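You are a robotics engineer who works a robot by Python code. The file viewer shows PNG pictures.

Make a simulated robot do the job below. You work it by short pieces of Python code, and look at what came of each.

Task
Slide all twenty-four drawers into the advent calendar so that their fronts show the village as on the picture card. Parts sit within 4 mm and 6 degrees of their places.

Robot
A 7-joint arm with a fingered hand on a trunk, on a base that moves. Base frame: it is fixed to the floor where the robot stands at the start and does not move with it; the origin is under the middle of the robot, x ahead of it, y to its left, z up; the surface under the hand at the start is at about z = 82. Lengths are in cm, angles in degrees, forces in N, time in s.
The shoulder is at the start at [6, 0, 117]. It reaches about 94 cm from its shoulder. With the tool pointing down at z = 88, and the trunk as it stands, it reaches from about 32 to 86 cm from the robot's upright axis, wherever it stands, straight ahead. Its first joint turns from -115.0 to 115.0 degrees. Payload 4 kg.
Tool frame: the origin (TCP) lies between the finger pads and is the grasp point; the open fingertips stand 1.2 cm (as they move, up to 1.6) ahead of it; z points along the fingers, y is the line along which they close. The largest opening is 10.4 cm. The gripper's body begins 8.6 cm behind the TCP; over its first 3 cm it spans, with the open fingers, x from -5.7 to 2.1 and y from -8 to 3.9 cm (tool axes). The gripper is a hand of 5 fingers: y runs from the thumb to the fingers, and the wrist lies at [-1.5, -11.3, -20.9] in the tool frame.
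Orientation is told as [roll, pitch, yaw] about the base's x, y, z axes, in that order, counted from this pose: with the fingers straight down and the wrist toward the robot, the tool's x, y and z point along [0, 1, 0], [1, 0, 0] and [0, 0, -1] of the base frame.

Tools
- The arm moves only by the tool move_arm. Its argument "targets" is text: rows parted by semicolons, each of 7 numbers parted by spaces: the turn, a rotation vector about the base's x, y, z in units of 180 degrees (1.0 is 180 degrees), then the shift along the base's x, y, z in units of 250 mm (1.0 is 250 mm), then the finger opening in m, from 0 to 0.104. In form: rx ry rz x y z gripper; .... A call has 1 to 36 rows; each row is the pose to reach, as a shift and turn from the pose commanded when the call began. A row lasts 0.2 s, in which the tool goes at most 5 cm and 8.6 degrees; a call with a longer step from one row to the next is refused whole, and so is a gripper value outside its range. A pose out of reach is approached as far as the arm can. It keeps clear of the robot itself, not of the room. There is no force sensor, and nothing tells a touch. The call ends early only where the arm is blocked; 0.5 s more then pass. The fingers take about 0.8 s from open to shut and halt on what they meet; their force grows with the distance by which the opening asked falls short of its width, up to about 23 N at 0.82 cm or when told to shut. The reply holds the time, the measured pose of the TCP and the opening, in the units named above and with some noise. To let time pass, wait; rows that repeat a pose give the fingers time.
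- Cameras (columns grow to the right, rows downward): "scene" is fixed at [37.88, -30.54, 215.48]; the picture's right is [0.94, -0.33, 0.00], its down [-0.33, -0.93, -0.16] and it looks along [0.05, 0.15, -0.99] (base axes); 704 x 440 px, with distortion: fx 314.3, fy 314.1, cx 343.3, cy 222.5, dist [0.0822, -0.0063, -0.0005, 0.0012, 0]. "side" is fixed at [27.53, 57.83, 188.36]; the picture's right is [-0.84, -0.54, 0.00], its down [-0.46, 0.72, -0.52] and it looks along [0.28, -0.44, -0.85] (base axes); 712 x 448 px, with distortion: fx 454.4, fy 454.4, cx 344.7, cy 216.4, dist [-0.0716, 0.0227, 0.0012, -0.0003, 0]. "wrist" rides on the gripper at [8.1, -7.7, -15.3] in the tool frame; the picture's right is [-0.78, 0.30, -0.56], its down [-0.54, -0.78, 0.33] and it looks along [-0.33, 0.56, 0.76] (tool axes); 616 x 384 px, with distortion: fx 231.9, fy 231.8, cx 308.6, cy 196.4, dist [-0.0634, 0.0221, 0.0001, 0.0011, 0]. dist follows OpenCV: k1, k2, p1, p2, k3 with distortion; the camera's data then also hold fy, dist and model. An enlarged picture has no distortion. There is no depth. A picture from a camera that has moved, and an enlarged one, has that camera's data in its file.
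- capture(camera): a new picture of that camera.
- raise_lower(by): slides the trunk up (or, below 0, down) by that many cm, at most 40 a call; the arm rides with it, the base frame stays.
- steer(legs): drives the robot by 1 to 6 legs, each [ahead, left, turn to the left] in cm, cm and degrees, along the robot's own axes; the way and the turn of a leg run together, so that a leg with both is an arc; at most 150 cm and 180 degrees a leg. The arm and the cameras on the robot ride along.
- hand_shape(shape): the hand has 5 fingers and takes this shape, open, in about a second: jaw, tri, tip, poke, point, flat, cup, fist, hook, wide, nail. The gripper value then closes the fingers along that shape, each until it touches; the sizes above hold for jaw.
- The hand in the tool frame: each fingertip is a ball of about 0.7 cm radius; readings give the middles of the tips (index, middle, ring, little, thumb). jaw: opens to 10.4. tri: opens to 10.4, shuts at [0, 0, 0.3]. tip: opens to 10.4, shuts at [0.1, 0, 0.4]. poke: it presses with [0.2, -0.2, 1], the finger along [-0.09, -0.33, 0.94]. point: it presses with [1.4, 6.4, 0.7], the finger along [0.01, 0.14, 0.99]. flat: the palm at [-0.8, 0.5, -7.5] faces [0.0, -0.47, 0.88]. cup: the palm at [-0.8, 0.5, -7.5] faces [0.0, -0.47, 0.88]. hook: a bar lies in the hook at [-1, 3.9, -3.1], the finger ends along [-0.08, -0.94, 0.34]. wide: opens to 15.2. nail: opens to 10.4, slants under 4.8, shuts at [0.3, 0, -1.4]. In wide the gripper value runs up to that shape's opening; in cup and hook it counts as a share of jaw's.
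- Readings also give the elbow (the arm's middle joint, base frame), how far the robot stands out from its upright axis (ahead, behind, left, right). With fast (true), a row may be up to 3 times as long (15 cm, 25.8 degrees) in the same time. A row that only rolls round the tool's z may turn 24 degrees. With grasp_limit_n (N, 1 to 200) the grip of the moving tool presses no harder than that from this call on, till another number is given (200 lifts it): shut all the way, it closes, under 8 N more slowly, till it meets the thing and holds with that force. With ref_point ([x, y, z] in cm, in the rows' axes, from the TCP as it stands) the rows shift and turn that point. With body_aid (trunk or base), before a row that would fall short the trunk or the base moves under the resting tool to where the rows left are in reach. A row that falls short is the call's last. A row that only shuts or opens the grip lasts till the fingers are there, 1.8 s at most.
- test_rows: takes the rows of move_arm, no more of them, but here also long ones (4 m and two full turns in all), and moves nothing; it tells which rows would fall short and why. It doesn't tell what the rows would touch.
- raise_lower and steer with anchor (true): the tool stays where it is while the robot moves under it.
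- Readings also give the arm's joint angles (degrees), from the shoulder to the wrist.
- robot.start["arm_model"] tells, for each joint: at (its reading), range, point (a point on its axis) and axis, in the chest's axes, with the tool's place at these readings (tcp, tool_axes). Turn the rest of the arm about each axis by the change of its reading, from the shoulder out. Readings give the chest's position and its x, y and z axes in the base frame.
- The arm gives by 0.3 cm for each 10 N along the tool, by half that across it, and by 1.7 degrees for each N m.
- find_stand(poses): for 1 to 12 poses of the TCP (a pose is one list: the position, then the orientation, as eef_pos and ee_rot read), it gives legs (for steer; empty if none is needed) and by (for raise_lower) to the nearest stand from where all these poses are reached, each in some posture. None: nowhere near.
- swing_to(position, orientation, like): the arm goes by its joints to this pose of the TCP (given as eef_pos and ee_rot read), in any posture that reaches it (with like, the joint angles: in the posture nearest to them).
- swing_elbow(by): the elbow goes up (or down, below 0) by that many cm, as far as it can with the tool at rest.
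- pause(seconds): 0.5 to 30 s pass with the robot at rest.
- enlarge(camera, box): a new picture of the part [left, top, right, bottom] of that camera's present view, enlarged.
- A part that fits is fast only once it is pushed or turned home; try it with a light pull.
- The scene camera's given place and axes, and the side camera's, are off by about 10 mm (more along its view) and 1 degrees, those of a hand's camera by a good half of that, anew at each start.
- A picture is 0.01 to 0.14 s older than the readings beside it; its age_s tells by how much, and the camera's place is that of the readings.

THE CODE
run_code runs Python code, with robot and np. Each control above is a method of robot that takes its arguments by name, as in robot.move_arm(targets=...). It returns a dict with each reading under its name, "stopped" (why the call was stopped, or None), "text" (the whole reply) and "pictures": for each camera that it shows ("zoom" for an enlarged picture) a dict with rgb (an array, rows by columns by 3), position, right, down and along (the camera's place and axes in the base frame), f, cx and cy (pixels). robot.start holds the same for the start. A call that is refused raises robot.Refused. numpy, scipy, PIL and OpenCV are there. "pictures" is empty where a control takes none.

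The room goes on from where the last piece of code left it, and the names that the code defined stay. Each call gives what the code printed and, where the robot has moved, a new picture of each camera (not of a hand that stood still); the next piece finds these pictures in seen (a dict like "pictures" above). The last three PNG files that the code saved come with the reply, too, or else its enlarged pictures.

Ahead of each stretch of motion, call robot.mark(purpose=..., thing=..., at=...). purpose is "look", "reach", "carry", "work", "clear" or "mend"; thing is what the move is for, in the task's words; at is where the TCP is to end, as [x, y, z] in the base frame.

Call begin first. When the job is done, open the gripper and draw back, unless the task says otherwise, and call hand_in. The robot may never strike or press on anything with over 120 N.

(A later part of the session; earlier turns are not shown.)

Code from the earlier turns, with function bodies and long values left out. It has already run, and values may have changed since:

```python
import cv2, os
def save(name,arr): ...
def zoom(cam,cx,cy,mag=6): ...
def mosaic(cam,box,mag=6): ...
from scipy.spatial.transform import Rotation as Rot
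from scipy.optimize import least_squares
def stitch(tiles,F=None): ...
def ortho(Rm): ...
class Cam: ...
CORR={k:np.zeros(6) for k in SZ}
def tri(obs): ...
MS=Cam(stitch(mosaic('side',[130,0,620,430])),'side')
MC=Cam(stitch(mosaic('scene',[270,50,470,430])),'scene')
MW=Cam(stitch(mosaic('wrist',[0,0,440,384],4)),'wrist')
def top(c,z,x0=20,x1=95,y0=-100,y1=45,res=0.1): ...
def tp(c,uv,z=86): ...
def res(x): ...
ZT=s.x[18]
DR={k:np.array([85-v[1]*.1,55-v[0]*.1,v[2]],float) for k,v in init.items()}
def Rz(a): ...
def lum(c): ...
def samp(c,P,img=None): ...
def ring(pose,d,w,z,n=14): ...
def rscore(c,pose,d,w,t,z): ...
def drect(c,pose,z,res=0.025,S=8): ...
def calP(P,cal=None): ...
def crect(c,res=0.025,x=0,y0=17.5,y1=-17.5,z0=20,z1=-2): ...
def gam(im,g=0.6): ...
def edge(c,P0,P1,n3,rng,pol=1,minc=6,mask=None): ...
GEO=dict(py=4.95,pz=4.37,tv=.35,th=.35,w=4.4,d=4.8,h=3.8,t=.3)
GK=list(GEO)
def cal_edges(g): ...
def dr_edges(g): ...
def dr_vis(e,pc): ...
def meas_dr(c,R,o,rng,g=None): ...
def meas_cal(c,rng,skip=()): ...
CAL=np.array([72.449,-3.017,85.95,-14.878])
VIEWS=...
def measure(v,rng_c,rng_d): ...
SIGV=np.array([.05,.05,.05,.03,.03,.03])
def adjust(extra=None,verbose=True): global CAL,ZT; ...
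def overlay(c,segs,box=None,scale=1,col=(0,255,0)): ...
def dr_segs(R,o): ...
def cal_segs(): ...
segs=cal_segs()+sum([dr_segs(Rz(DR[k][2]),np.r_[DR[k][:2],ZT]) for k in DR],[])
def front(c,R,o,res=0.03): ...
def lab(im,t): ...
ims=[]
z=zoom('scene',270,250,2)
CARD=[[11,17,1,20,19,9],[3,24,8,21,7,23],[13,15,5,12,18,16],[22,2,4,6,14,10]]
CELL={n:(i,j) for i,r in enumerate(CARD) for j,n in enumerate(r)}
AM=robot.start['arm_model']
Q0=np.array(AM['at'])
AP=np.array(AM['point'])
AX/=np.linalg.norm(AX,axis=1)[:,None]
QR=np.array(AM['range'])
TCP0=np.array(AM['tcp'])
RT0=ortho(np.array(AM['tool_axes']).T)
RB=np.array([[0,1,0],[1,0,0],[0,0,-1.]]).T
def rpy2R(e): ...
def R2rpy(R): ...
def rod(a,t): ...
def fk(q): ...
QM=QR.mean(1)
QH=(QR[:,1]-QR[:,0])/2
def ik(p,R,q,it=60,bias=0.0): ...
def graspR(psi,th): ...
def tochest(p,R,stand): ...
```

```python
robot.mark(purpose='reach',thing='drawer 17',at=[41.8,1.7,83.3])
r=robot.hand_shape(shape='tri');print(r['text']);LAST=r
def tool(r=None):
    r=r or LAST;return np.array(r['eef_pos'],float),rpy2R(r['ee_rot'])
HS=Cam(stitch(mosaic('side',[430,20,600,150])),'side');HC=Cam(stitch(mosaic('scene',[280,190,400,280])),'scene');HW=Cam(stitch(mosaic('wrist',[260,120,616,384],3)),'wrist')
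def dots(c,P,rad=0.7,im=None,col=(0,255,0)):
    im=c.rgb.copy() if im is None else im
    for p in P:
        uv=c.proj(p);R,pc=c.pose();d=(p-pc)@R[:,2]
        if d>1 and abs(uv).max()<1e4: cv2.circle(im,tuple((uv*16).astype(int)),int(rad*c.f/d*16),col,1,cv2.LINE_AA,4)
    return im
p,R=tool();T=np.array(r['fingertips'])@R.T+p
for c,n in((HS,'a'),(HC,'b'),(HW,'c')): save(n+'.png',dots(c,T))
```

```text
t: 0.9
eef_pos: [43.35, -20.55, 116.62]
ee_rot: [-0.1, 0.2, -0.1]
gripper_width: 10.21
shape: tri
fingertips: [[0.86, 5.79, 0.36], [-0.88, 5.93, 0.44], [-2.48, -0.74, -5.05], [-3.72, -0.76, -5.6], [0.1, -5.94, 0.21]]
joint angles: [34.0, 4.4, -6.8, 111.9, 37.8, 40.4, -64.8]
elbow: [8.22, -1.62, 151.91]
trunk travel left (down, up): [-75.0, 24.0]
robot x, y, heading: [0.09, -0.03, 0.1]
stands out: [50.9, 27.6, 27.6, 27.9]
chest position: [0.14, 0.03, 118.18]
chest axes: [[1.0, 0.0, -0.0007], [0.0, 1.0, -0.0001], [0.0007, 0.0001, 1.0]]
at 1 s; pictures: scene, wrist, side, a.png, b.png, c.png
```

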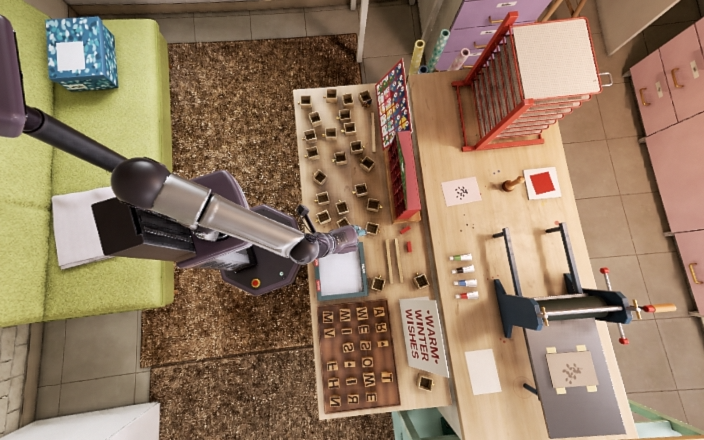

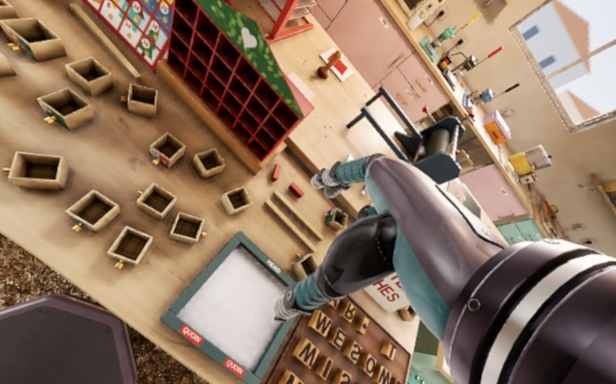

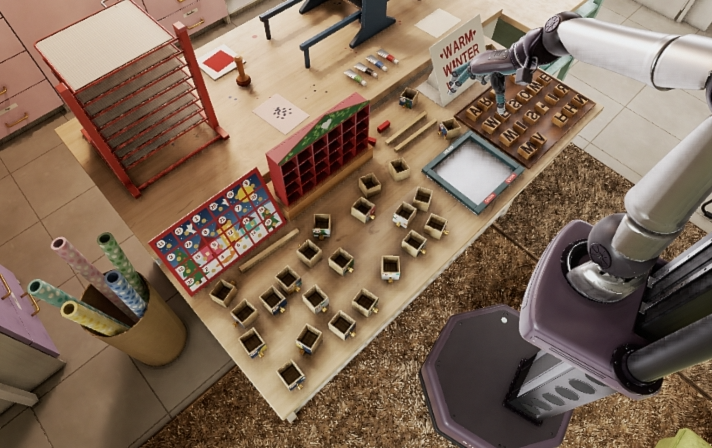

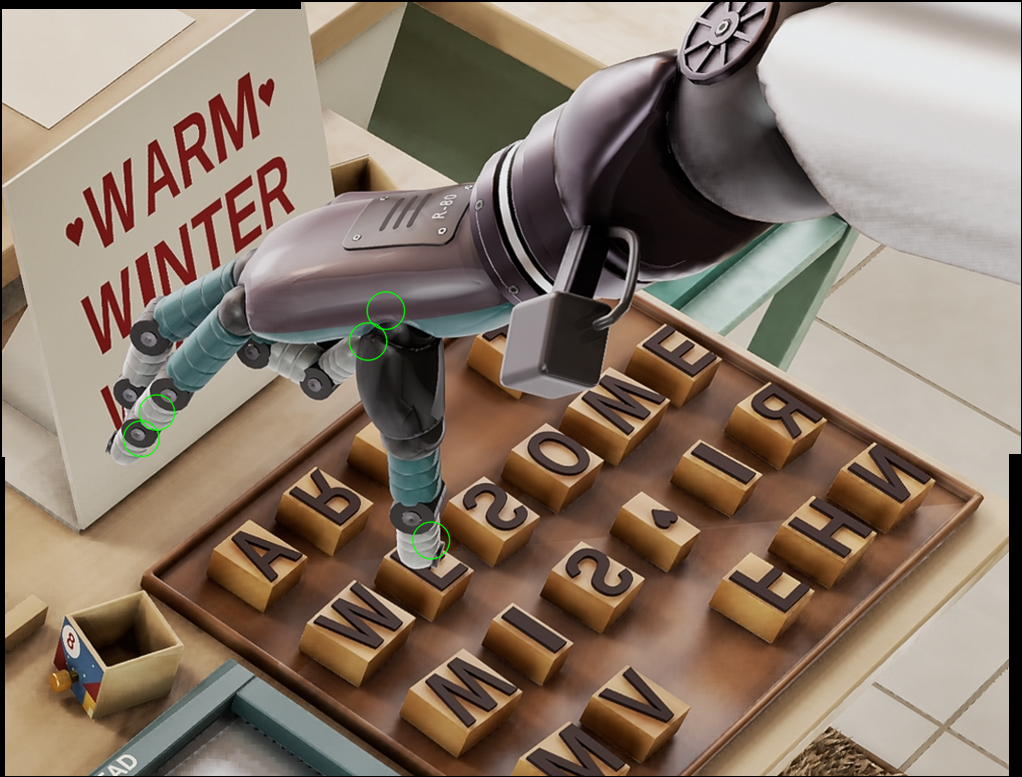

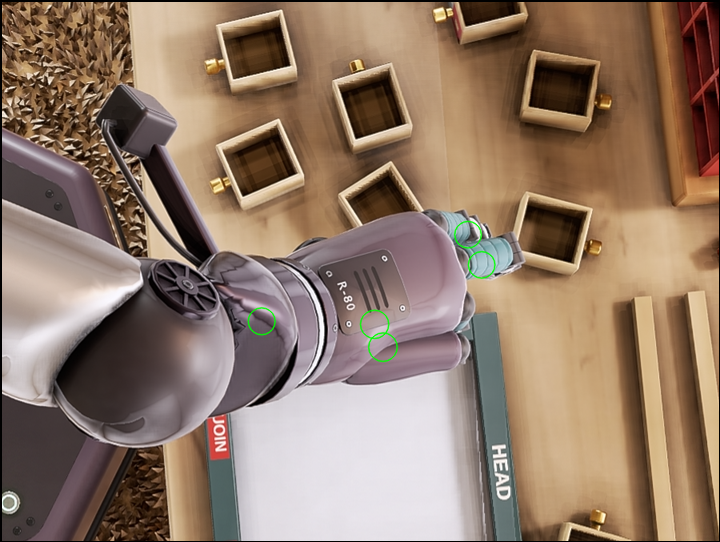

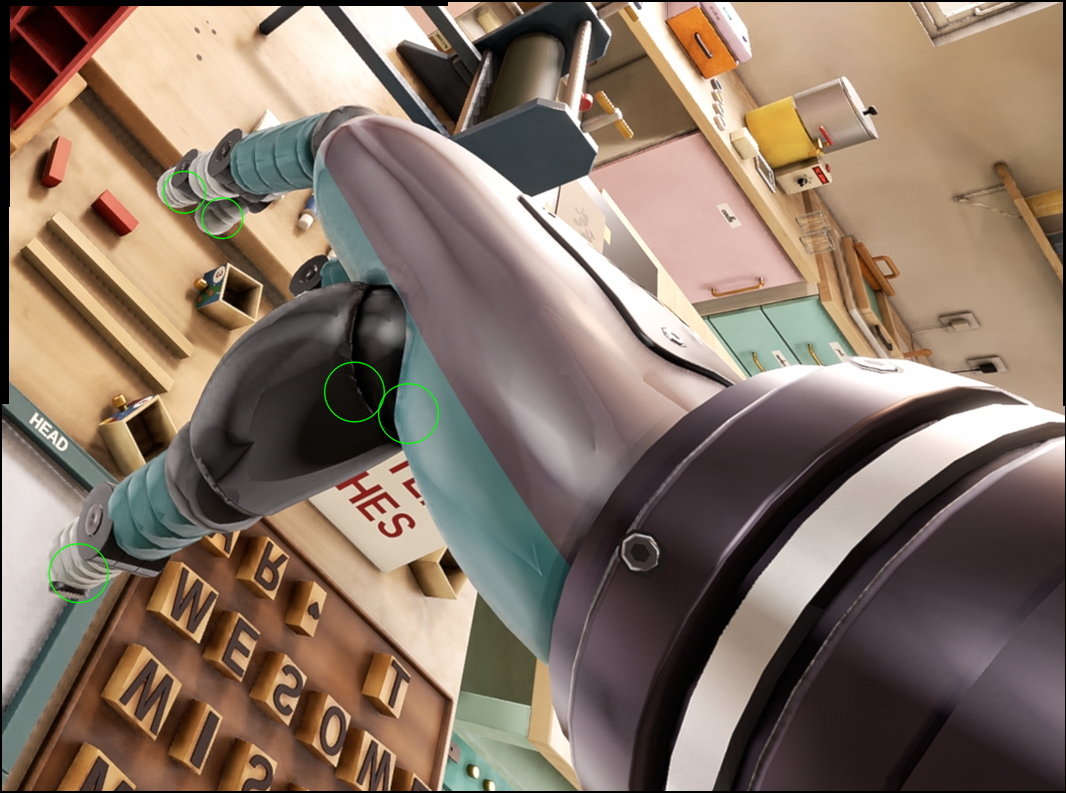

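```python
rs=[robot.capture(camera='wrist') for i in range(6)]
for r in rs: print(r.get('t'),r.get('eef_pos'),r.get('ee_rot'),r['pictures']['wrist']['position'],r['pictures']['wrist']['along'])
print(rs[0]['text'])
z=robot.enlarge(camera='wrist',box=[0,0,200,120]);print(z.keys(),z['pictures']['zoom']['position'],z['pictures']['zoom']['along'])
print(seen['wrist']['position'],seen['wrist']['along'])
for r in (robot.start,):
    p,R=tool(r);w=r['pictures']['wrist'];print((w['position']-p)@R,np.array([w['right'],w['down'],w['along']])@R)
p,R=tool();w=seen['wrist'];print((w['position']-p)@R,np.array([w['right'],w['down'],w['along']])@R)
save('a.png',gam(MS.rect([75,70,0],[0,-1,0],[-1,0,0],150,90,0.15)))
```

```text
None None None [ 35.68 -12.38 131.78] [ 0.554 -0.335 -0.762]
None None None [ 35.68 -12.38 131.78] [ 0.554 -0.335 -0.762]
None None None [ 35.68 -12.38 131.78] [ 0.554 -0.335 -0.762]
None None None [ 35.68 -12.38 131.78] [ 0.554 -0.335 -0.762]
None None None [ 35.68 -12.38 131.78] [ 0.554 -0.335 -0.762]
None None None [ 35.68 -12.38 131.78] [ 0.554 -0.335 -0.762]
taken
dict_keys(['stopped', 'text', '2.92 times; it has an f, cx and cy of its own', 'pictures']) [ 35.68 -12.38 131.78] [ 0.554 -0.335 -0.762]
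[ 35.68 -12.38 131.78] [ 0.554 -0.335 -0.762]
[  8.167  -7.711 -15.177] [[-0.775  0.297 -0.558]
 [-0.536 -0.777  0.331]
 [-0.335  0.555  0.761]]
[  8.13   -7.737 -15.147] [[-0.777  0.296 -0.556]
 [-0.535 -0.776  0.335]
 [-0.332  0.557  0.761]]
at 1 s; pictures: a.png
```

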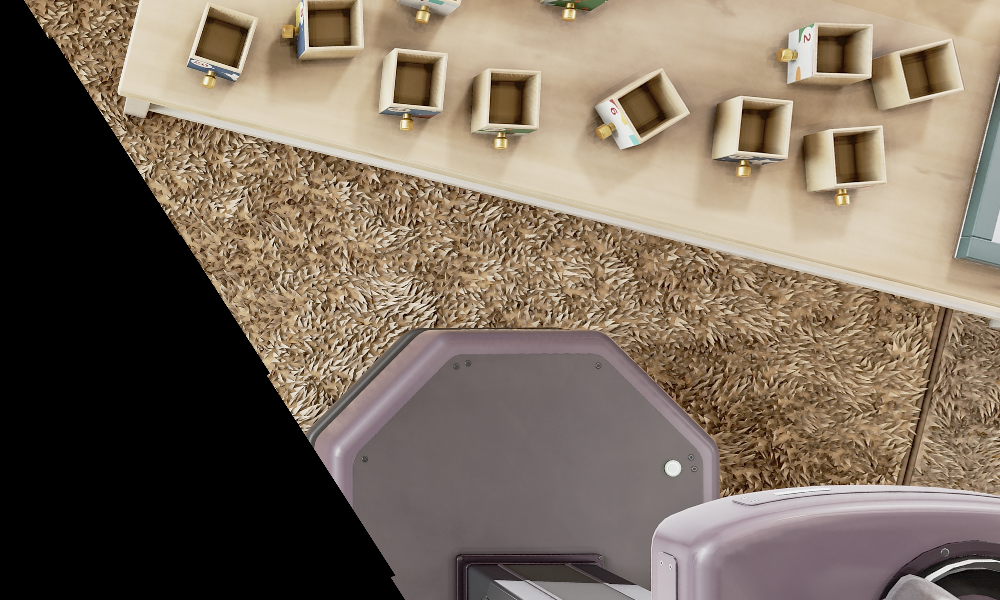

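```python
def Rx(a): return Rot.from_euler('x',a,degrees=True).as_matrix()
def v2R(v): return Rz(v[3])@Rx(v[5])@graspR(0,v[4])
def R2v(p,R,near=0):
    y=R[:,1];rho=np.degrees(np.arcsin(-y[2]));psi=np.degrees(np.arctan2(y[0],-y[1]))
    psi=near+(psi-near+180)%360-180
    z=(Rz(psi)@Rx(rho)).T@R[:,2]
    return np.r_[p,psi,np.degrees(np.arctan2(-z[2],z[0])),rho]
def rang(A,B): return np.degrees(np.linalg.norm(Rot.from_matrix(A@B.T).as_rotvec()))
def W(v,sp=4.5,bl=0,g=None,gat=0.0,hold=0):
    "waypoint: sp cm/row on the way to it, bl blend (cm) round it, g opening (cm) from share gat of the way on"
    return dict(v=np.array(v,float),sp=sp,bl=bl,g=g,gat=gat,hold=hold)
def plan(wps,v0=None,g0=None,acc=1.6):
    v0=CMD.copy() if v0 is None else np.array(v0,float);g0=GRIP if g0 is None else g0
    out=[];grp=[]
    for w in wps:
        grp.append(w)
        if w['bl']==0 or w is wps[-1]:
            out+=_plan(grp,v0,g0,acc);v0=grp[-1]['v'];g0=out[-1][1];grp=[]
    return out
def _plan(wps,v0,g0,acc):
    V=[v0]+[w['v'] for w in wps];KR=4.6/8.0
    L=[max(np.linalg.norm(V[i+1][:3]-V[i][:3]),KR*np.linalg.norm(V[i+1][3:]-V[i][3:])) for i in range(len(wps))]
    if sum(L)<1e-4:
        g=wps[-1]['g'] if wps[-1]['g'] is not None else g0
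        return [(v0.copy(),g)]*max(1,wps[-1]['hold'])
    S=[];U=[]
    def add(v,u): S.append(v);U.append(u)
    add(v0,0.);a=0
    for i,w in enumerate(wps):
        last=i==len(wps)-1
        b=0 if last else min(w['bl']/max(L[i],1e-6),1-a,0.95)
        for t in np.linspace(a,1-b,max(2,int(L[i]*(1-a-b)/.1)+2))[1:]: add(V[i]+(V[i+1]-V[i])*t,i+t)
        if not last:
            a=min(w['bl']/max(L[i+1],1e-6),0.5 if (i+2<len(wps)) else .95)
            A=V[i+1]+(V[i]-V[i+1])*b;B=V[i+1];C=V[i+1]+(V[i+2]-V[i+1])*a
            for t in np.linspace(0,1,40)[1:]: add((1-t)**2*A+2*t*(1-t)*B+t*t*C,(i+1-b+2*t*b) if t<.5 else (i+1+(2*t-1)*a))
    S=np.array(S);U=np.array(U)
    Rs=Rot.from_matrix([v2R(v) for v in S]);dr=np.degrees((Rs[1:]*Rs[:-1].inv()).magnitude())
    ds=np.maximum(np.maximum(np.linalg.norm(np.diff(S[:,:3],axis=0),axis=1),KR*dr),1e-6)
    sp=np.array([min(wps[min(int(u),len(wps)-1)]['sp'],4.6) for u in U]);sp[0]=min(sp[0],.5);sp[-1]=min(sp[-1],.3)
    for i in range(1,len(sp)): sp[i]=min(sp[i],np.sqrt(sp[i-1]**2+2*acc*ds[i-1]))
    for i in range(len(sp)-2,-1,-1): sp[i]=min(sp[i],np.sqrt(sp[i+1]**2+2*acc*ds[i]))
    T=np.r_[0,np.cumsum(ds/((sp[1:]+sp[:-1])/2))];N=int(np.ceil(T[-1]-.02)) or 1
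    out=[]
    for t in np.linspace(0,T[-1],N+1)[1:]:
        v=np.array([np.interp(t,T,S[:,k]) for k in range(6)]);u=np.interp(t,T,U);g=g0
        for i,w in enumerate(wps):
            if w['g'] is not None and u>=i+w['gat']-1e-9: g=w['g']
        out.append((v,g))
    return out+[out[-1]]*wps[-1]['hold']
def rowtext(rows,v0):
    R0=v2R(v0)
    return '; '.join(' '.join('%.6f'%x for x in np.r_[Rot.from_matrix(v2R(v)@R0.T).as_rotvec()/np.pi,(v[:3]-v0[:3])/25,g/100]) for v,g in rows)
def test(rows):
    r=robot.test_rows(targets=rowtext(rows[-36:] if len(rows)<=36 else rows[1::2][-36:],CMD));return r['text']
HE=[]
def camtool():
    return np.mean([h[0] for h in HE],0),Rot.from_matrix([h[1] for h in HE]).mean().as_matrix()
def note_he(r):
    w=r['pictures'].get('wrist') or robot.capture(camera='wrist')['pictures']['wrist']
    p,R=tool(r);c=Cam(w,'wrist');HE.append(((c.p0-p)@R,R.T@c.R0));return c
def meas_pose():
    return R2v(*tool(),near=CMD[3])
def run(rows,quiet=False,**kw):
    global CMD,GRIP,LAST,WC
    for i in range(0,len(rows),36):
        part=rows[i:i+36]
        r=robot.move_arm(targets=rowtext(part,CMD),**kw);LAST=r
        CMD=part[-1][0].copy();GRIP=part[-1][1]
        if r['stopped']: print('STOPPED',r['stopped'],r['text']);raise RuntimeError('stopped')
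    WC=note_he(r);m=meas_pose()
    if not quiet: print('t',r['t'],'rows',len(rows),'pose',m.round(2),'err',(m-CMD).round(2),'grip',r['gripper_width'],'q',np.round(r['joint angles']).astype(int))
    if np.linalg.norm(m[:3]-CMD[:3])>1.5: print(r['text']);raise RuntimeError('off target')
    return r
note_he(robot.start);note_he(LAST)
CMD=R2v(*tool(),near=90);GRIP=10.4;print(CMD)
TH=50;GX=0.9;GZ=2.45
def grasp_v(k,th=TH,back=0,up=0):
    x,y,psi=DR[k];p=np.array([x,y,ZT-GEO['h']+GZ+up])+Rz(psi)@[-GEO['d']/2+GX-back,0,0]
    return np.r_[p,psi,th,0]
via=np.array([42,-8,103,25,82,0.])
pre=grasp_v('17',back=3.5,up=6.5)
rows=plan([W(via,g=6.4)]);print(len(rows),test(rows))
rows2=rows+plan([W(pre),W(grasp_v('17'))],via);print(len(rows2),test(rows2))
```

```text
[ 43.35 -20.55 116.62  89.9   90.1    0.2 ]
11 every row is in reach
fingertips at the last pose, as now bent (base frame): [[45.2, -12.9, 101.7], [43.6, -13.8, 101.3], [38.6, -8.7, 106.4], [37.5, -9.2, 106.9], [39.4, -2.7, 101.6]]
23 every row is in reach
fingertips at the last pose, as now bent (base frame): [[41.9, -4.2, 82.6], [40.6, -4.2, 81.3], [36.6, 3.0, 84.4], [35.3, 3.1, 84.1], [42.3, 7.5, 82.1]]
at 1 s; pictures: scene, wrist, side
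```

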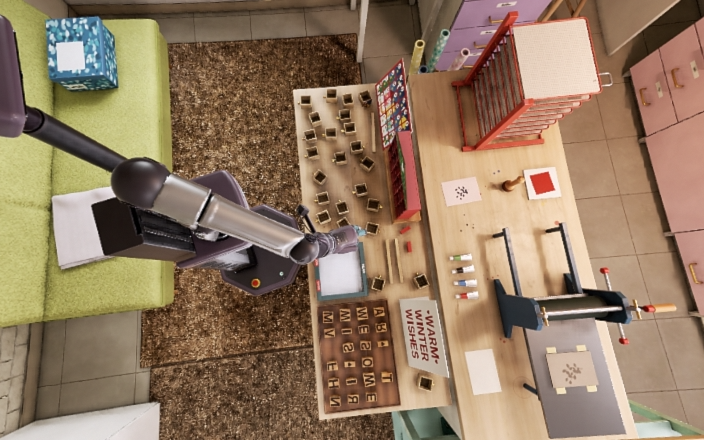

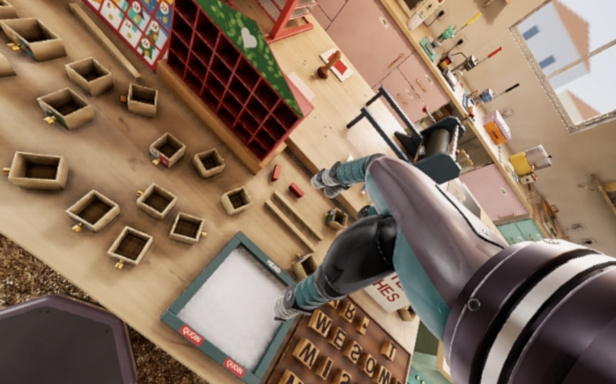

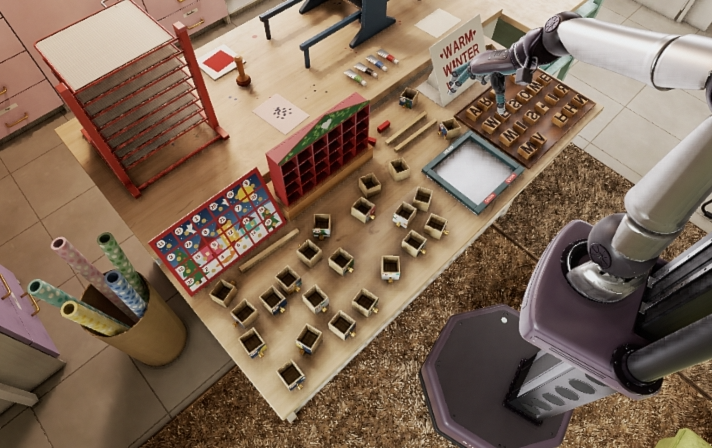

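```python
g4=grasp_v('4');robot.mark(purpose='reach',thing='drawer 4',at=list(map(float,g4[:3])))
via=np.array([40,-11,102,28,82,0.])
run(plan([W(via,g=6.4)]));print(LAST['text'])
V1=Cam(stitch(mosaic('wrist',[0,0,440,384],3)),'wrist')
def all_segs(): return cal_segs()+sum([dr_segs(Rz(DR[k][2]),np.r_[DR[k][:2],ZT]) for k in DR],[])
def front_segs(c,segs): 
    R,p=c.pose();return [s for s in segs if min((s[0]-p)@R[:,2],(s[1]-p)@R[:,2])>3]
save('a.png',overlay(V1,front_segs(V1,all_segs())))
```

```text
t 4.0 rows 11 pose [ 39.91 -10.88 101.93  28.1   82.    -0.2 ] err [-0.09  0.12 -0.07  0.1   0.   -0.2 ] grip 6.27 q [ -9  12 -17 138 -84  22 136]
t: 4.0
eef_pos: [39.91, -10.88, 101.93]
ee_rot: [8.0, -0.2, -61.9]
gripper_width: 6.27
shape: tri
fingertips: [[0.92, 3.93, 0.4], [-0.88, 4.0, 0.44], [-2.47, -0.77, -5.48], [-3.6, -0.87, -6.22], [0.02, -4.04, 0.29]]
joint angles: [-9.4, 11.7, -17.1, 137.9, -84.5, 22.4, 136.3]
elbow: [12.93, 1.14, 151.54]
joints allow a turn about the tool's z of: [190.0, -10.0]
trunk travel left (down, up): [-75.0, 24.0]
robot x, y, heading: [0.09, -0.03, 0.1]
stands out: [44.0, 27.6, 27.6, 27.6]
chest position: [0.08, 0.07, 118.01]
chest axes: [[1.0, 0.0, -0.0008], [0.0, 1.0, -0.0006], [0.0008, 0.0006, 1.0]]
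at 4 s; pictures: scene, wrist, side, a.png
```

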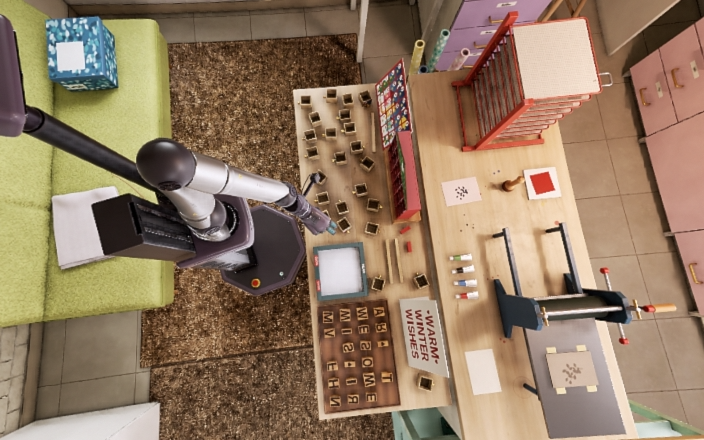

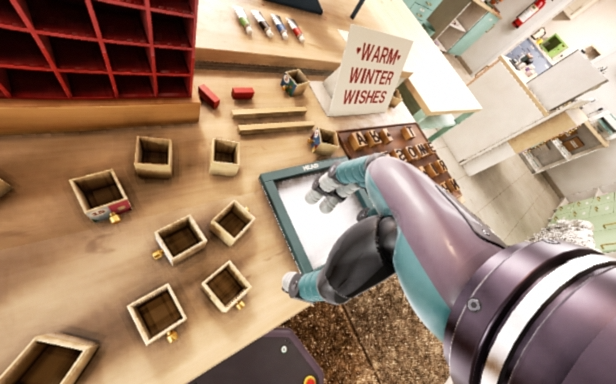

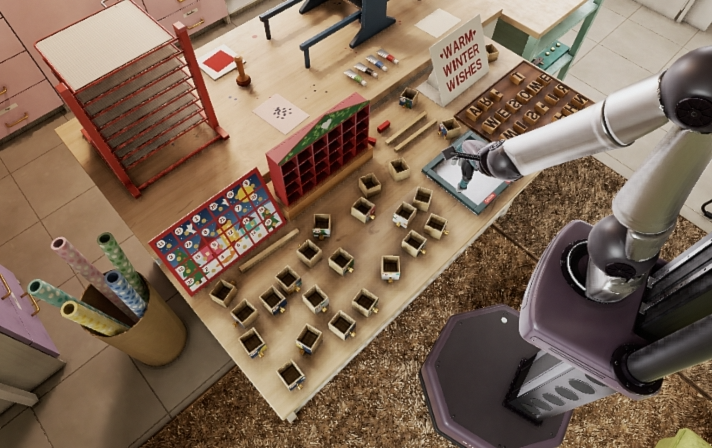

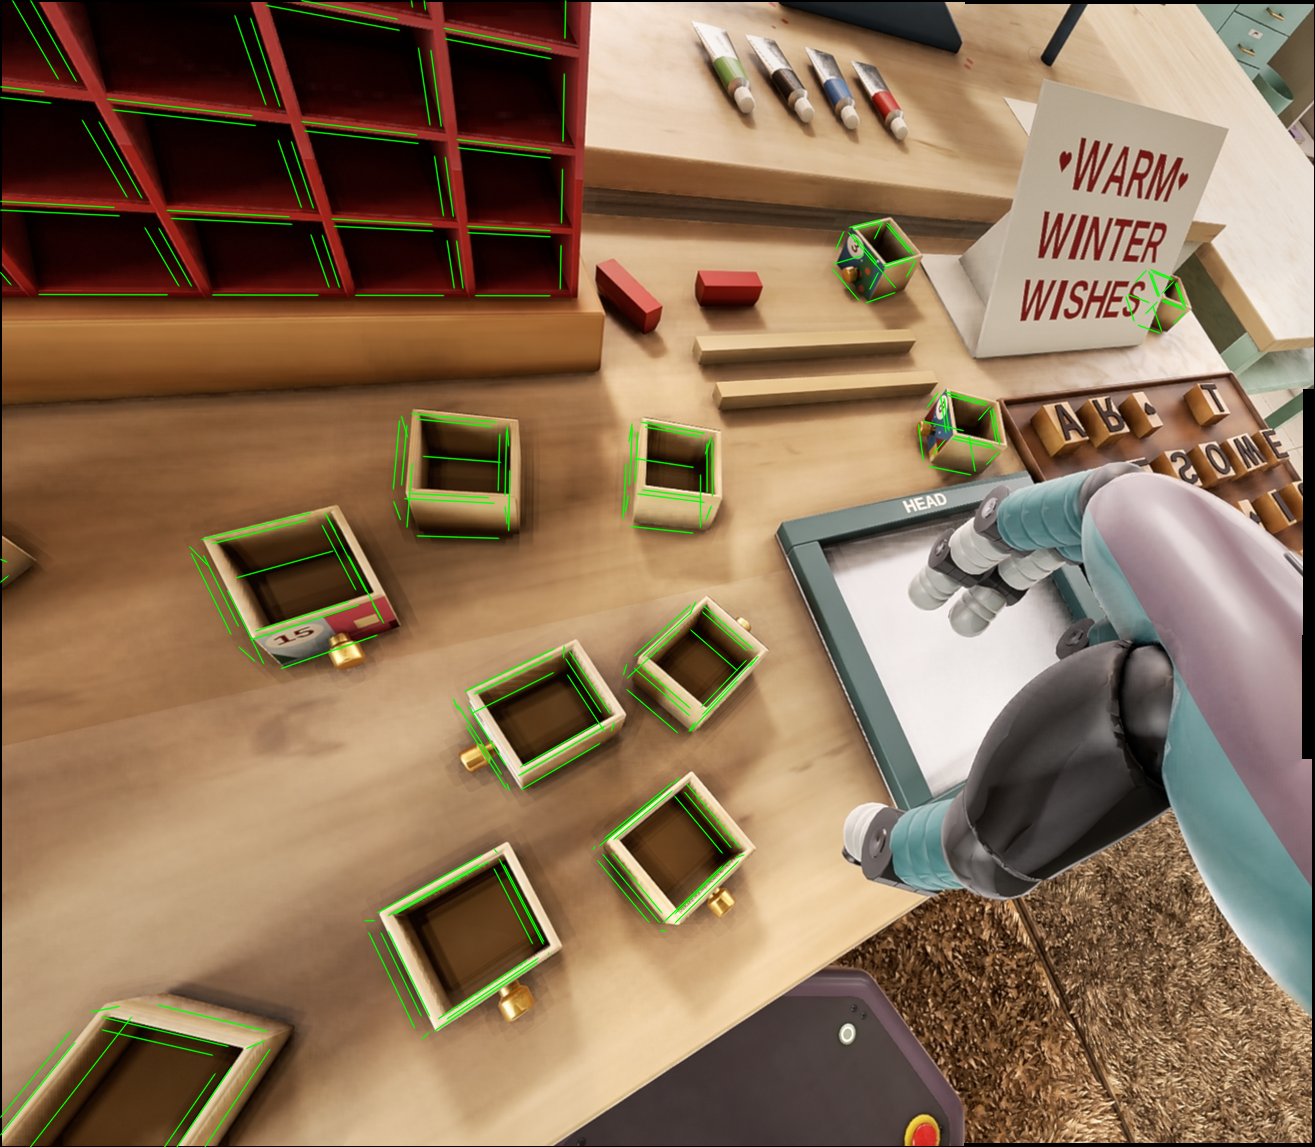

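```python
def prefit(c,drs,cal=True,skip=(),coarse=True):
    """own 6-dof correction for this view against the present model"""
    name=c.name;CORR['tmp']=CORR[name].copy();c.name='tmp'
    try:
        if coarse:
            best=None;b0=CORR['tmp'].copy()
            for d in np.array(np.meshgrid(*[np.arange(-1,1.01,.2)]*2,[-.5,0,.5])).reshape(3,-1).T:
                CORR['tmp']=b0+np.r_[0,0,0,c.R0.T@d]
                s_=sum(rscore(c,DR[k],GEO['d'],GEO['w'],GEO['t'],ZT) for k in drs)
                if best is None or s_>best[0]: best=(s_,CORR['tmp'].copy())
            CORR['tmp']=best[1]
        v=dict(c=c,dr=drs,cal=cal,skip=skip)
        for rc,rd in((.5,.25),(.3,.2),(.2,.12),(.12,.1)):
            measure(v,rc,rd);ce=cal_edges(GEO);de=dr_edges(GEO)
            P=[calP((np.array(ce[m[0]][0])+ce[m[0]][1])/2) for m in v['mc']];ms=list(v['mc'])
            for k,mm in v['md'].items():
                P+=[Rz(DR[k][2])@((de[m[0]][0]+de[m[0]][1])/2)+np.r_[DR[k][:2],ZT] for m in mm];ms+=mm
            P=np.array(P);uv=np.array([m[1] for m in ms]);n=np.array([m[2] for m in ms]);sc=np.array([m[5] for m in ms])
            f=lambda x:((c.proj(P,x)-uv)*n).sum(1)/np.hypot(.7,sc*.015)
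            s=least_squares(f,CORR['tmp'],loss='cauchy');CORR['tmp']=s.x
        print('prefit',s.x-CORR[name],len(ms),np.median(abs(f(s.x))).round(2))
    finally: c.name=name
    return v
v=prefit(V1,['15','D','E','2','F','4','17','3','8']);VIEWS.append(v);adjust()
print([v.get('dv') for v in VIEWS]);print(np.array([h[0] for h in HE]))
qn=np.array(LAST['joint angles']);st=[0.09,0,0,118]
def follow(vs,q,stand,bias=0.05,n=10,show=True):
    prev=None
    for nm,v in vs:
        if prev is not None:
            for s_ in np.linspace(0,1,n)[1:]:
                u=prev+(v-prev)*s_;q,e,ps=ik(*tochest(u[:3],v2R(u),stand),q,30,bias)
            if show: print('  ',nm,q.round(),'err %.1f'%e,'elbow',(ps[3]+[0,0,stand[3]]).round())
        prev=v
    return q
def ins_v(n,out=0):
    i,j=CELL[n];return np.r_[calP([-3-out,(2.5-j)*GEO['py'],GEO['th']+(3-i)*GEO['pz']+GZ+.1]),CAL[3],TH,0]
seq=[('now',CMD)]
for k in('4','17','6','2','15'): seq+=[(k,grasp_v(k)),('ins',ins_v(int(k)))]
seq+=[('F',grasp_v('F')),('ins',ins_v(9))]
follow(seq,qn,st);print('other branch');follow(seq,qn*[1,1,1,1,1,-1,1]+[0,0,0,0,180,0,-180],st)
```

```text
prefit [ 0.039 -0.096  0.004 -0.449  0.259 -0.096] 129 0.27
cost 115.5 med [0.19, 0.19, 0.19, 0.26]
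[[ 0.412  1.336  0.138 -0.271  1.054  1.316]
 [-0.165 -0.262  0.212  0.237 -0.385  0.667]
 [-0.145  0.081 -0.238 -0.014  0.089 -0.791]]
CAL [ 72.083  -3.284  86.789 -14.003] +- [0.113 0.105 0.362 0.203] ZT 85.486 {'py': 4.91, 'pz': 4.305, 'tv': 0.382, 'th': 0.365, 'w': 4.371, 'd': 4.77, 'h': 3.711, 't': 0.292}
[None, None, array([-0.005,  0.02 ,  0.012,  0.01 , -0.007, -0.012]), array([ 0.001, -0.018, -0.017, -0.01 ,  0.008,  0.009])]
[[  8.167  -7.711 -15.177]
 [  8.13   -7.737 -15.147]
 [  8.203  -7.607 -15.203]]
   4 [  66.  107.   48.  139. -164.  111.  172.] err 7.0 elbow [ 20. -31. 107.]
   ins [  22.   96.   77.   75. -138.  102.  172.] err 0.3 elbow [ 38. -13. 113.]
   17 [  45.  123.   64.  129. -164.  115.  172.] err 12.0 elbow [ 27. -21.  98.]
   ins [  14.   77.   72.   71. -118.  103.  171.] err 0.0 elbow [ 39.  -8. 125.]
   6 [ -12.  136.  119.   97. -164.  115.  172.] err 38.0 elbow [30.  5. 92.]
   ins [  30.   96.   77.   80. -141.  101.  171.] err 0.0 elbow [ 36. -17. 113.]
   2 [   7.  130.  127.   74. -164.  115.  172.] err 32.7 elbow [33. -3. 94.]
   ins [  14.   96.   78.   68. -137.  102.  172.] err 0.3 elbow [ 40.  -9. 113.]
   15 [  38.  111.   76.  102. -158.  110.  172.] err 0.3 elbow [ 32. -20. 104.]
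   ins [  14.   89.   75.   70. -129.  103.  172.] err 0.4 elbow [ 40.  -9. 117.]
   F [  45.   66.    5.   91. -116.  -55.   84.] err 0.0 elbow [ 28. -23. 131.]
   ins [-15.  45. -20.  92. 119. -38. -11.] err 0.0 elbow [ 30.   6. 142.]
other branch
   4 [ -9.  66.   3. 138.  46. -69.  73.] err 0.0 elbow [ 37.   5. 131.]
   ins [ -9.  66.  11.  75. 100. -61.   6.] err 0.0 elbow [ 37.   5. 131.]
   17 [-23.  62.  10. 126.  79. -62.  62.] err 0.0 elbow [ 34.  12. 134.]
   ins [ -9.  55.  18.  71. 106. -73.  -6.] err 0.0 elbow [ 34.   5. 137.]
   6 [-17.  74.  30.  81. 128. -91.  53.] err 0.0 elbow [ 38.  10. 127.]
   ins [  1.  65.  18.  80.  90. -62.   9.] err 0.0 elbow [ 38.  -1. 132.]
   2 [  7.  80.  32.  66. 131. -99.  52.] err 0.0 elbow [ 40.  -4. 123.]
   ins [ -7.  71.  23.  68.  95. -72.   5.] err 0.0 elbow [ 39.   4. 129.]
   15 [ -6.  64.  14. 102.  78. -60.  33.] err 0.0 elbow [ 37.   3. 132.]
   ins [ -7.  65.  22.  70.  99. -72.   2.] err 0.0 elbow [ 37.   4. 132.]
   F [  49.   66.   10.   91. -121.  -52.   86.] err 0.0 elbow [ 27. -24. 131.]
   ins [-13.  45. -18.  92. 117. -39. -10.] err 0.0 elbow [ 30.   6. 142.]
at 4 s; pictures: none, as the robot has not moved
```

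```python
pre=grasp_v('4',back=2.5,up=8);print(pre)
def chest():
    return np.array(LAST['chest position']),np.array(LAST['chest axes']).T
def ikw(v,q,bias=0,it=80):
    c,Rc=chest();return ik(Rc.T@(v[:3]-c),Rc.T@v2R(v),q,it,bias)
c_,Rc=chest();print('fk now',fk(qn)[0]+c_,CMD)
for seed in([-9,30,-10,138,20,-50,70],[-9,20,10,138,20,-50,70],[-20,40,0,138,40,-50,70],[-9,66,3,138,46,-69,73]):
    q,e,ps=ikw(pre,seed,0);print(q.round(),round(e,2),(ps[3]+c_).round())
    tr=np.array([np.r_[fk(qn+(q-qn)*s_)[0]+c_] for s_ in np.linspace(0,1,9)]);print(tr.round(1).T)
```

```text
[36.511 -6.662 92.226  4.059 50.     0.   ]
fk now [ 39.911 -10.85  100.792] [ 40. -11. 102.  28.  82.   0.]
[-19.  47.  -5. 150.  50. -59.  73.] 0.0 [ 30.   8. 141.]
[[ 39.9  37.9  36.9  37.1  37.9  39.   39.4  38.7  36.5]
 [-10.8  -4.8   0.5   4.3   6.1   5.5   2.9  -1.5  -6.6]
 [100.8  96.6  94.2  92.8  92.   91.5  91.1  91.2  92.3]]
[-10.  47.   3. 150.  50. -64.  69.] 0.0 [ 31.   5. 141.]
[[ 39.9  37.9  37.1  37.4  38.6  39.7  40.2  39.2  36.5]
 [-10.8  -4.6   1.    4.9   6.6   6.    3.1  -1.4  -6.6]
 [100.8  96.6  94.2  93.1  92.5  92.   91.6  91.6  92.3]]
[-19.  47.  -5. 150.  50. -59.  73.] 0.0 [ 30.   8. 141.]
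[[ 39.9  37.9  36.9  37.   37.9  39.   39.4  38.7  36.5]
 [-10.8  -4.8   0.5   4.3   6.    5.5   2.8  -1.5  -6.6]
 [100.8  96.6  94.2  92.8  92.   91.5  91.1  91.2  92.3]]
[ -9.  47.   4. 150.  50. -65.  68.] 0.0 [ 31.   4. 141.]
[[ 39.9  37.9  37.1  37.5  38.7  39.9  40.3  39.3  36.5]
 [-10.8  -4.5   1.    5.    6.7   6.    3.2  -1.3  -6.6]
 [100.8  96.6  94.2  93.1  92.6  92.1  91.7  91.6  92.3]]
at 4 s; pictures: none, as the robot has not moved
```

```python
pre=grasp_v('4',back=1.5,up=7.5)
def swing(v,like):
    global CMD,LAST,WC
    r=robot.swing_to(position=list(map(float,v[:3])),orientation=list(map(float,R2rpy(v2R(v)))),like=list(map(float,like)));LAST=r
    CMD=np.array(v,float);WC=note_he(r);print(r['text']);print('err',(meas_pose()-CMD).round(2))
swing(pre,[-9,50,3,146,50,-65,70])
V2=Cam(stitch(mosaic('wrist',[0,0,440,384],3)),'wrist')
save('a.png',overlay(V2,front_segs(V2,all_segs())))
```

```text
t: 8.3
eef_pos: [37.52, -6.64, 91.73]
ee_rot: [39.9, 0.3, -85.9]
gripper_width: 6.29
shape: tri
fingertips: [[0.92, 3.93, 0.4], [-0.88, 4.0, 0.44], [-2.47, -0.77, -5.48], [-3.6, -0.87, -6.22], [0.02, -4.04, 0.29]]
joint angles: [-8.8, 50.7, 3.2, 147.0, 48.7, -64.7, 69.2]
elbow: [32.83, 4.14, 139.08]
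trunk travel left (down, up): [-75.0, 24.0]
robot x, y, heading: [0.09, -0.03, 0.1]
stands out: [40.3, 27.6, 27.6, 27.6]
chest position: [0.12, 0.09, 118.03]
chest axes: [[1.0, 0.0, -0.0012], [0.0, 1.0, -0.0008], [0.0012, 0.0008, 1.0]]
err [ 0.01 -0.05  0.    0.04  0.1   0.3 ]
at 8 s; pictures: scene, wrist, side, a.png
```

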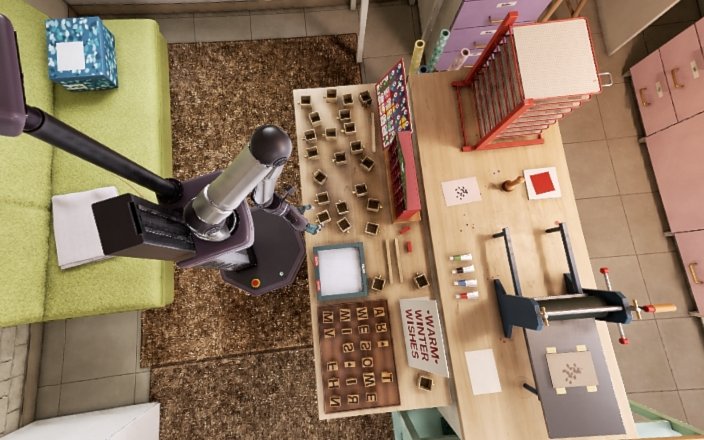

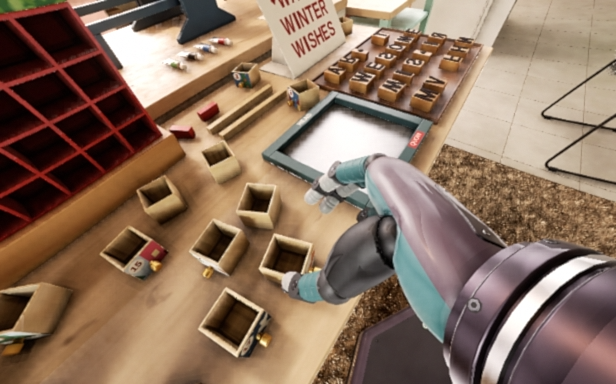

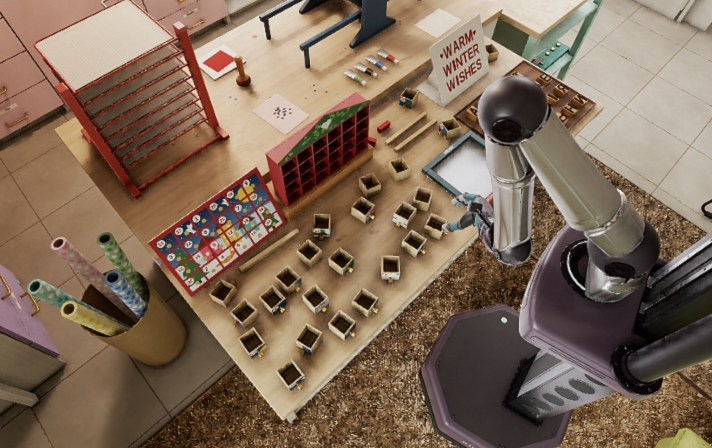

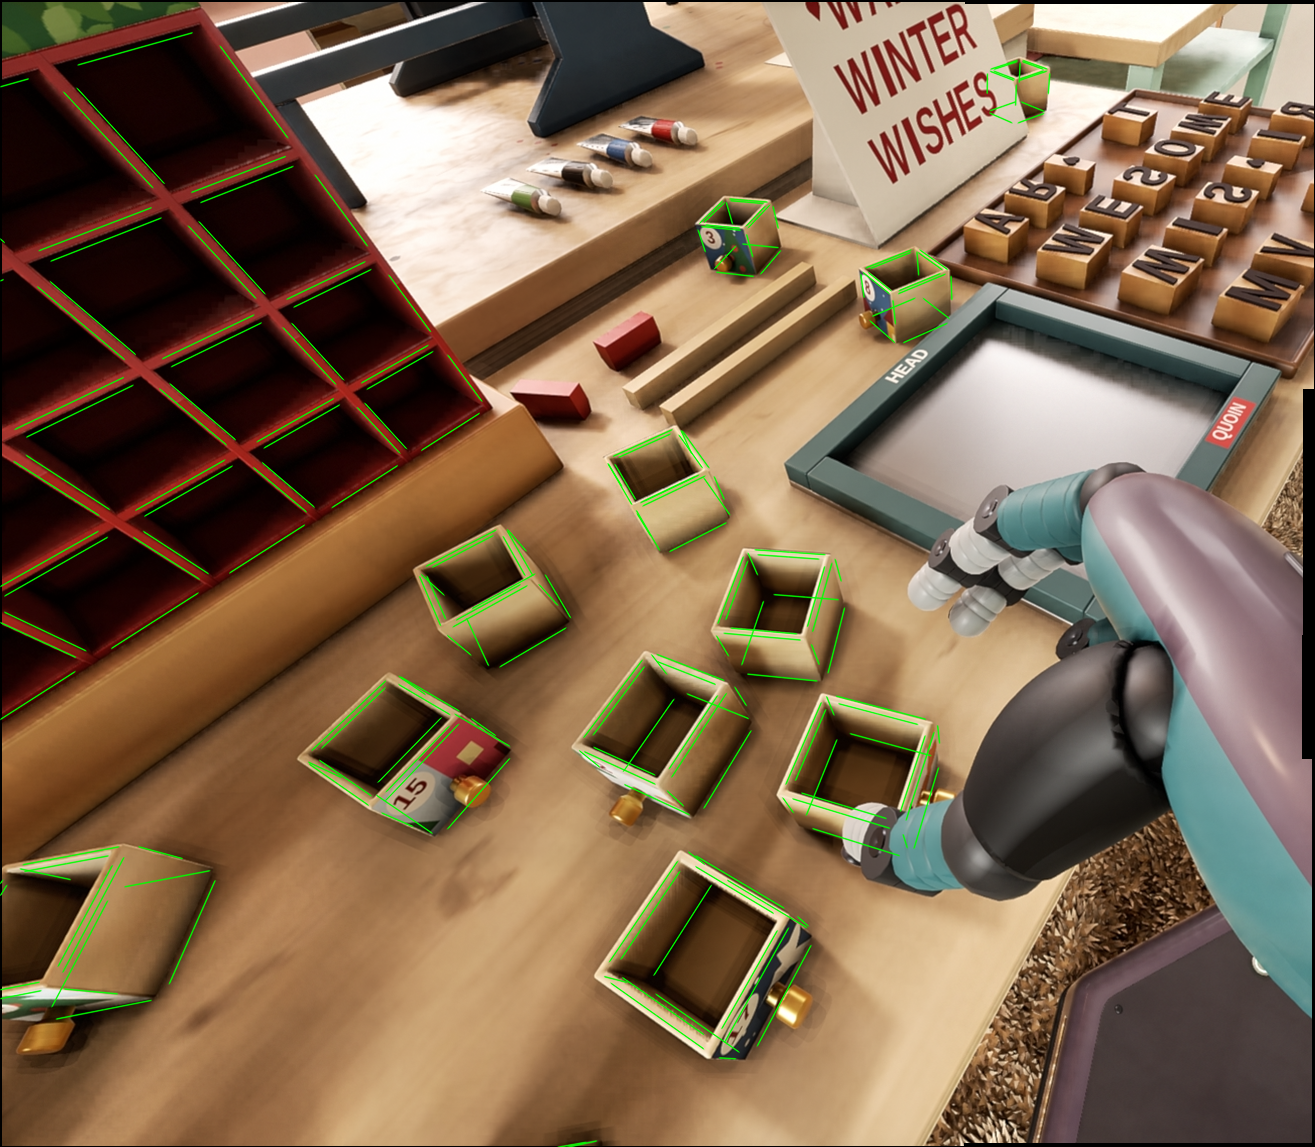

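```python
v=prefit(V2,['15','D','E','2','F','4','17','3','8','10'],coarse=False);VIEWS.append(v);adjust()
print([v.get('dv') for v in VIEWS]);print(np.array([h[0] for h in HE]));print(np.degrees(Rot.from_matrix([camtool()[1].T@h[1] for h in HE]).as_rotvec()))
HS=Cam(stitch(mosaic('side',[420,170,530,240])),'side');HC=Cam(stitch(mosaic('scene',[260,190,370,260])),'scene');HW=Cam(zoom('wrist',320,240,2.6),'wrist')
p,R=tool();T=np.array(LAST['fingertips'])@R.T+p
for c,n in((HS,'a'),(HC,'b'),(HW,'c')): save(n+'.png',cv2.resize(dots(c,T[[0,1,4]]),None,fx=1.7,fy=1.7,interpolation=cv2.INTER_CUBIC))
```

```text
prefit [-0.093 -0.039 -0.094  0.169 -0.016  0.116] 154 0.47
cost 162.3 med [0.19, 0.2, 0.23, 0.26, 0.37]
[[ 0.418  1.346  0.298 -0.29   0.97   1.513]
 [-0.164 -0.174  0.348  0.084 -0.582  0.883]
 [-0.231  0.143 -0.145  0.02  -0.039 -0.891]]
CAL [ 72.025  -3.343  87.078 -14.166] +- [0.071 0.074 0.117 0.103] ZT 85.796 {'py': 4.894, 'pz': 4.288, 'tv': 0.388, 'th': 0.367, 'w': 4.356, 'd': 4.753, 'h': 3.7, 't': 0.291}
[None, None, array([-0.013,  0.004,  0.045,  0.007, -0.006, -0.009]), array([ 0.008, -0.02 ,  0.01 , -0.012,  0.018, -0.034]), array([ 0.   ,  0.019, -0.058,  0.006, -0.012,  0.04 ])]
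[[  8.167  -7.711 -15.177]
 [  8.13   -7.737 -15.147]
 [  8.203  -7.607 -15.203]
 [  8.319  -7.716 -15.334]]
[[-0.035  0.009 -0.083]
 [ 0.13  -0.061  0.084]
 [ 0.018  0.041 -0.09 ]
 [-0.113  0.012  0.089]]
at 8 s; pictures: a.png, b.png, c.png
```

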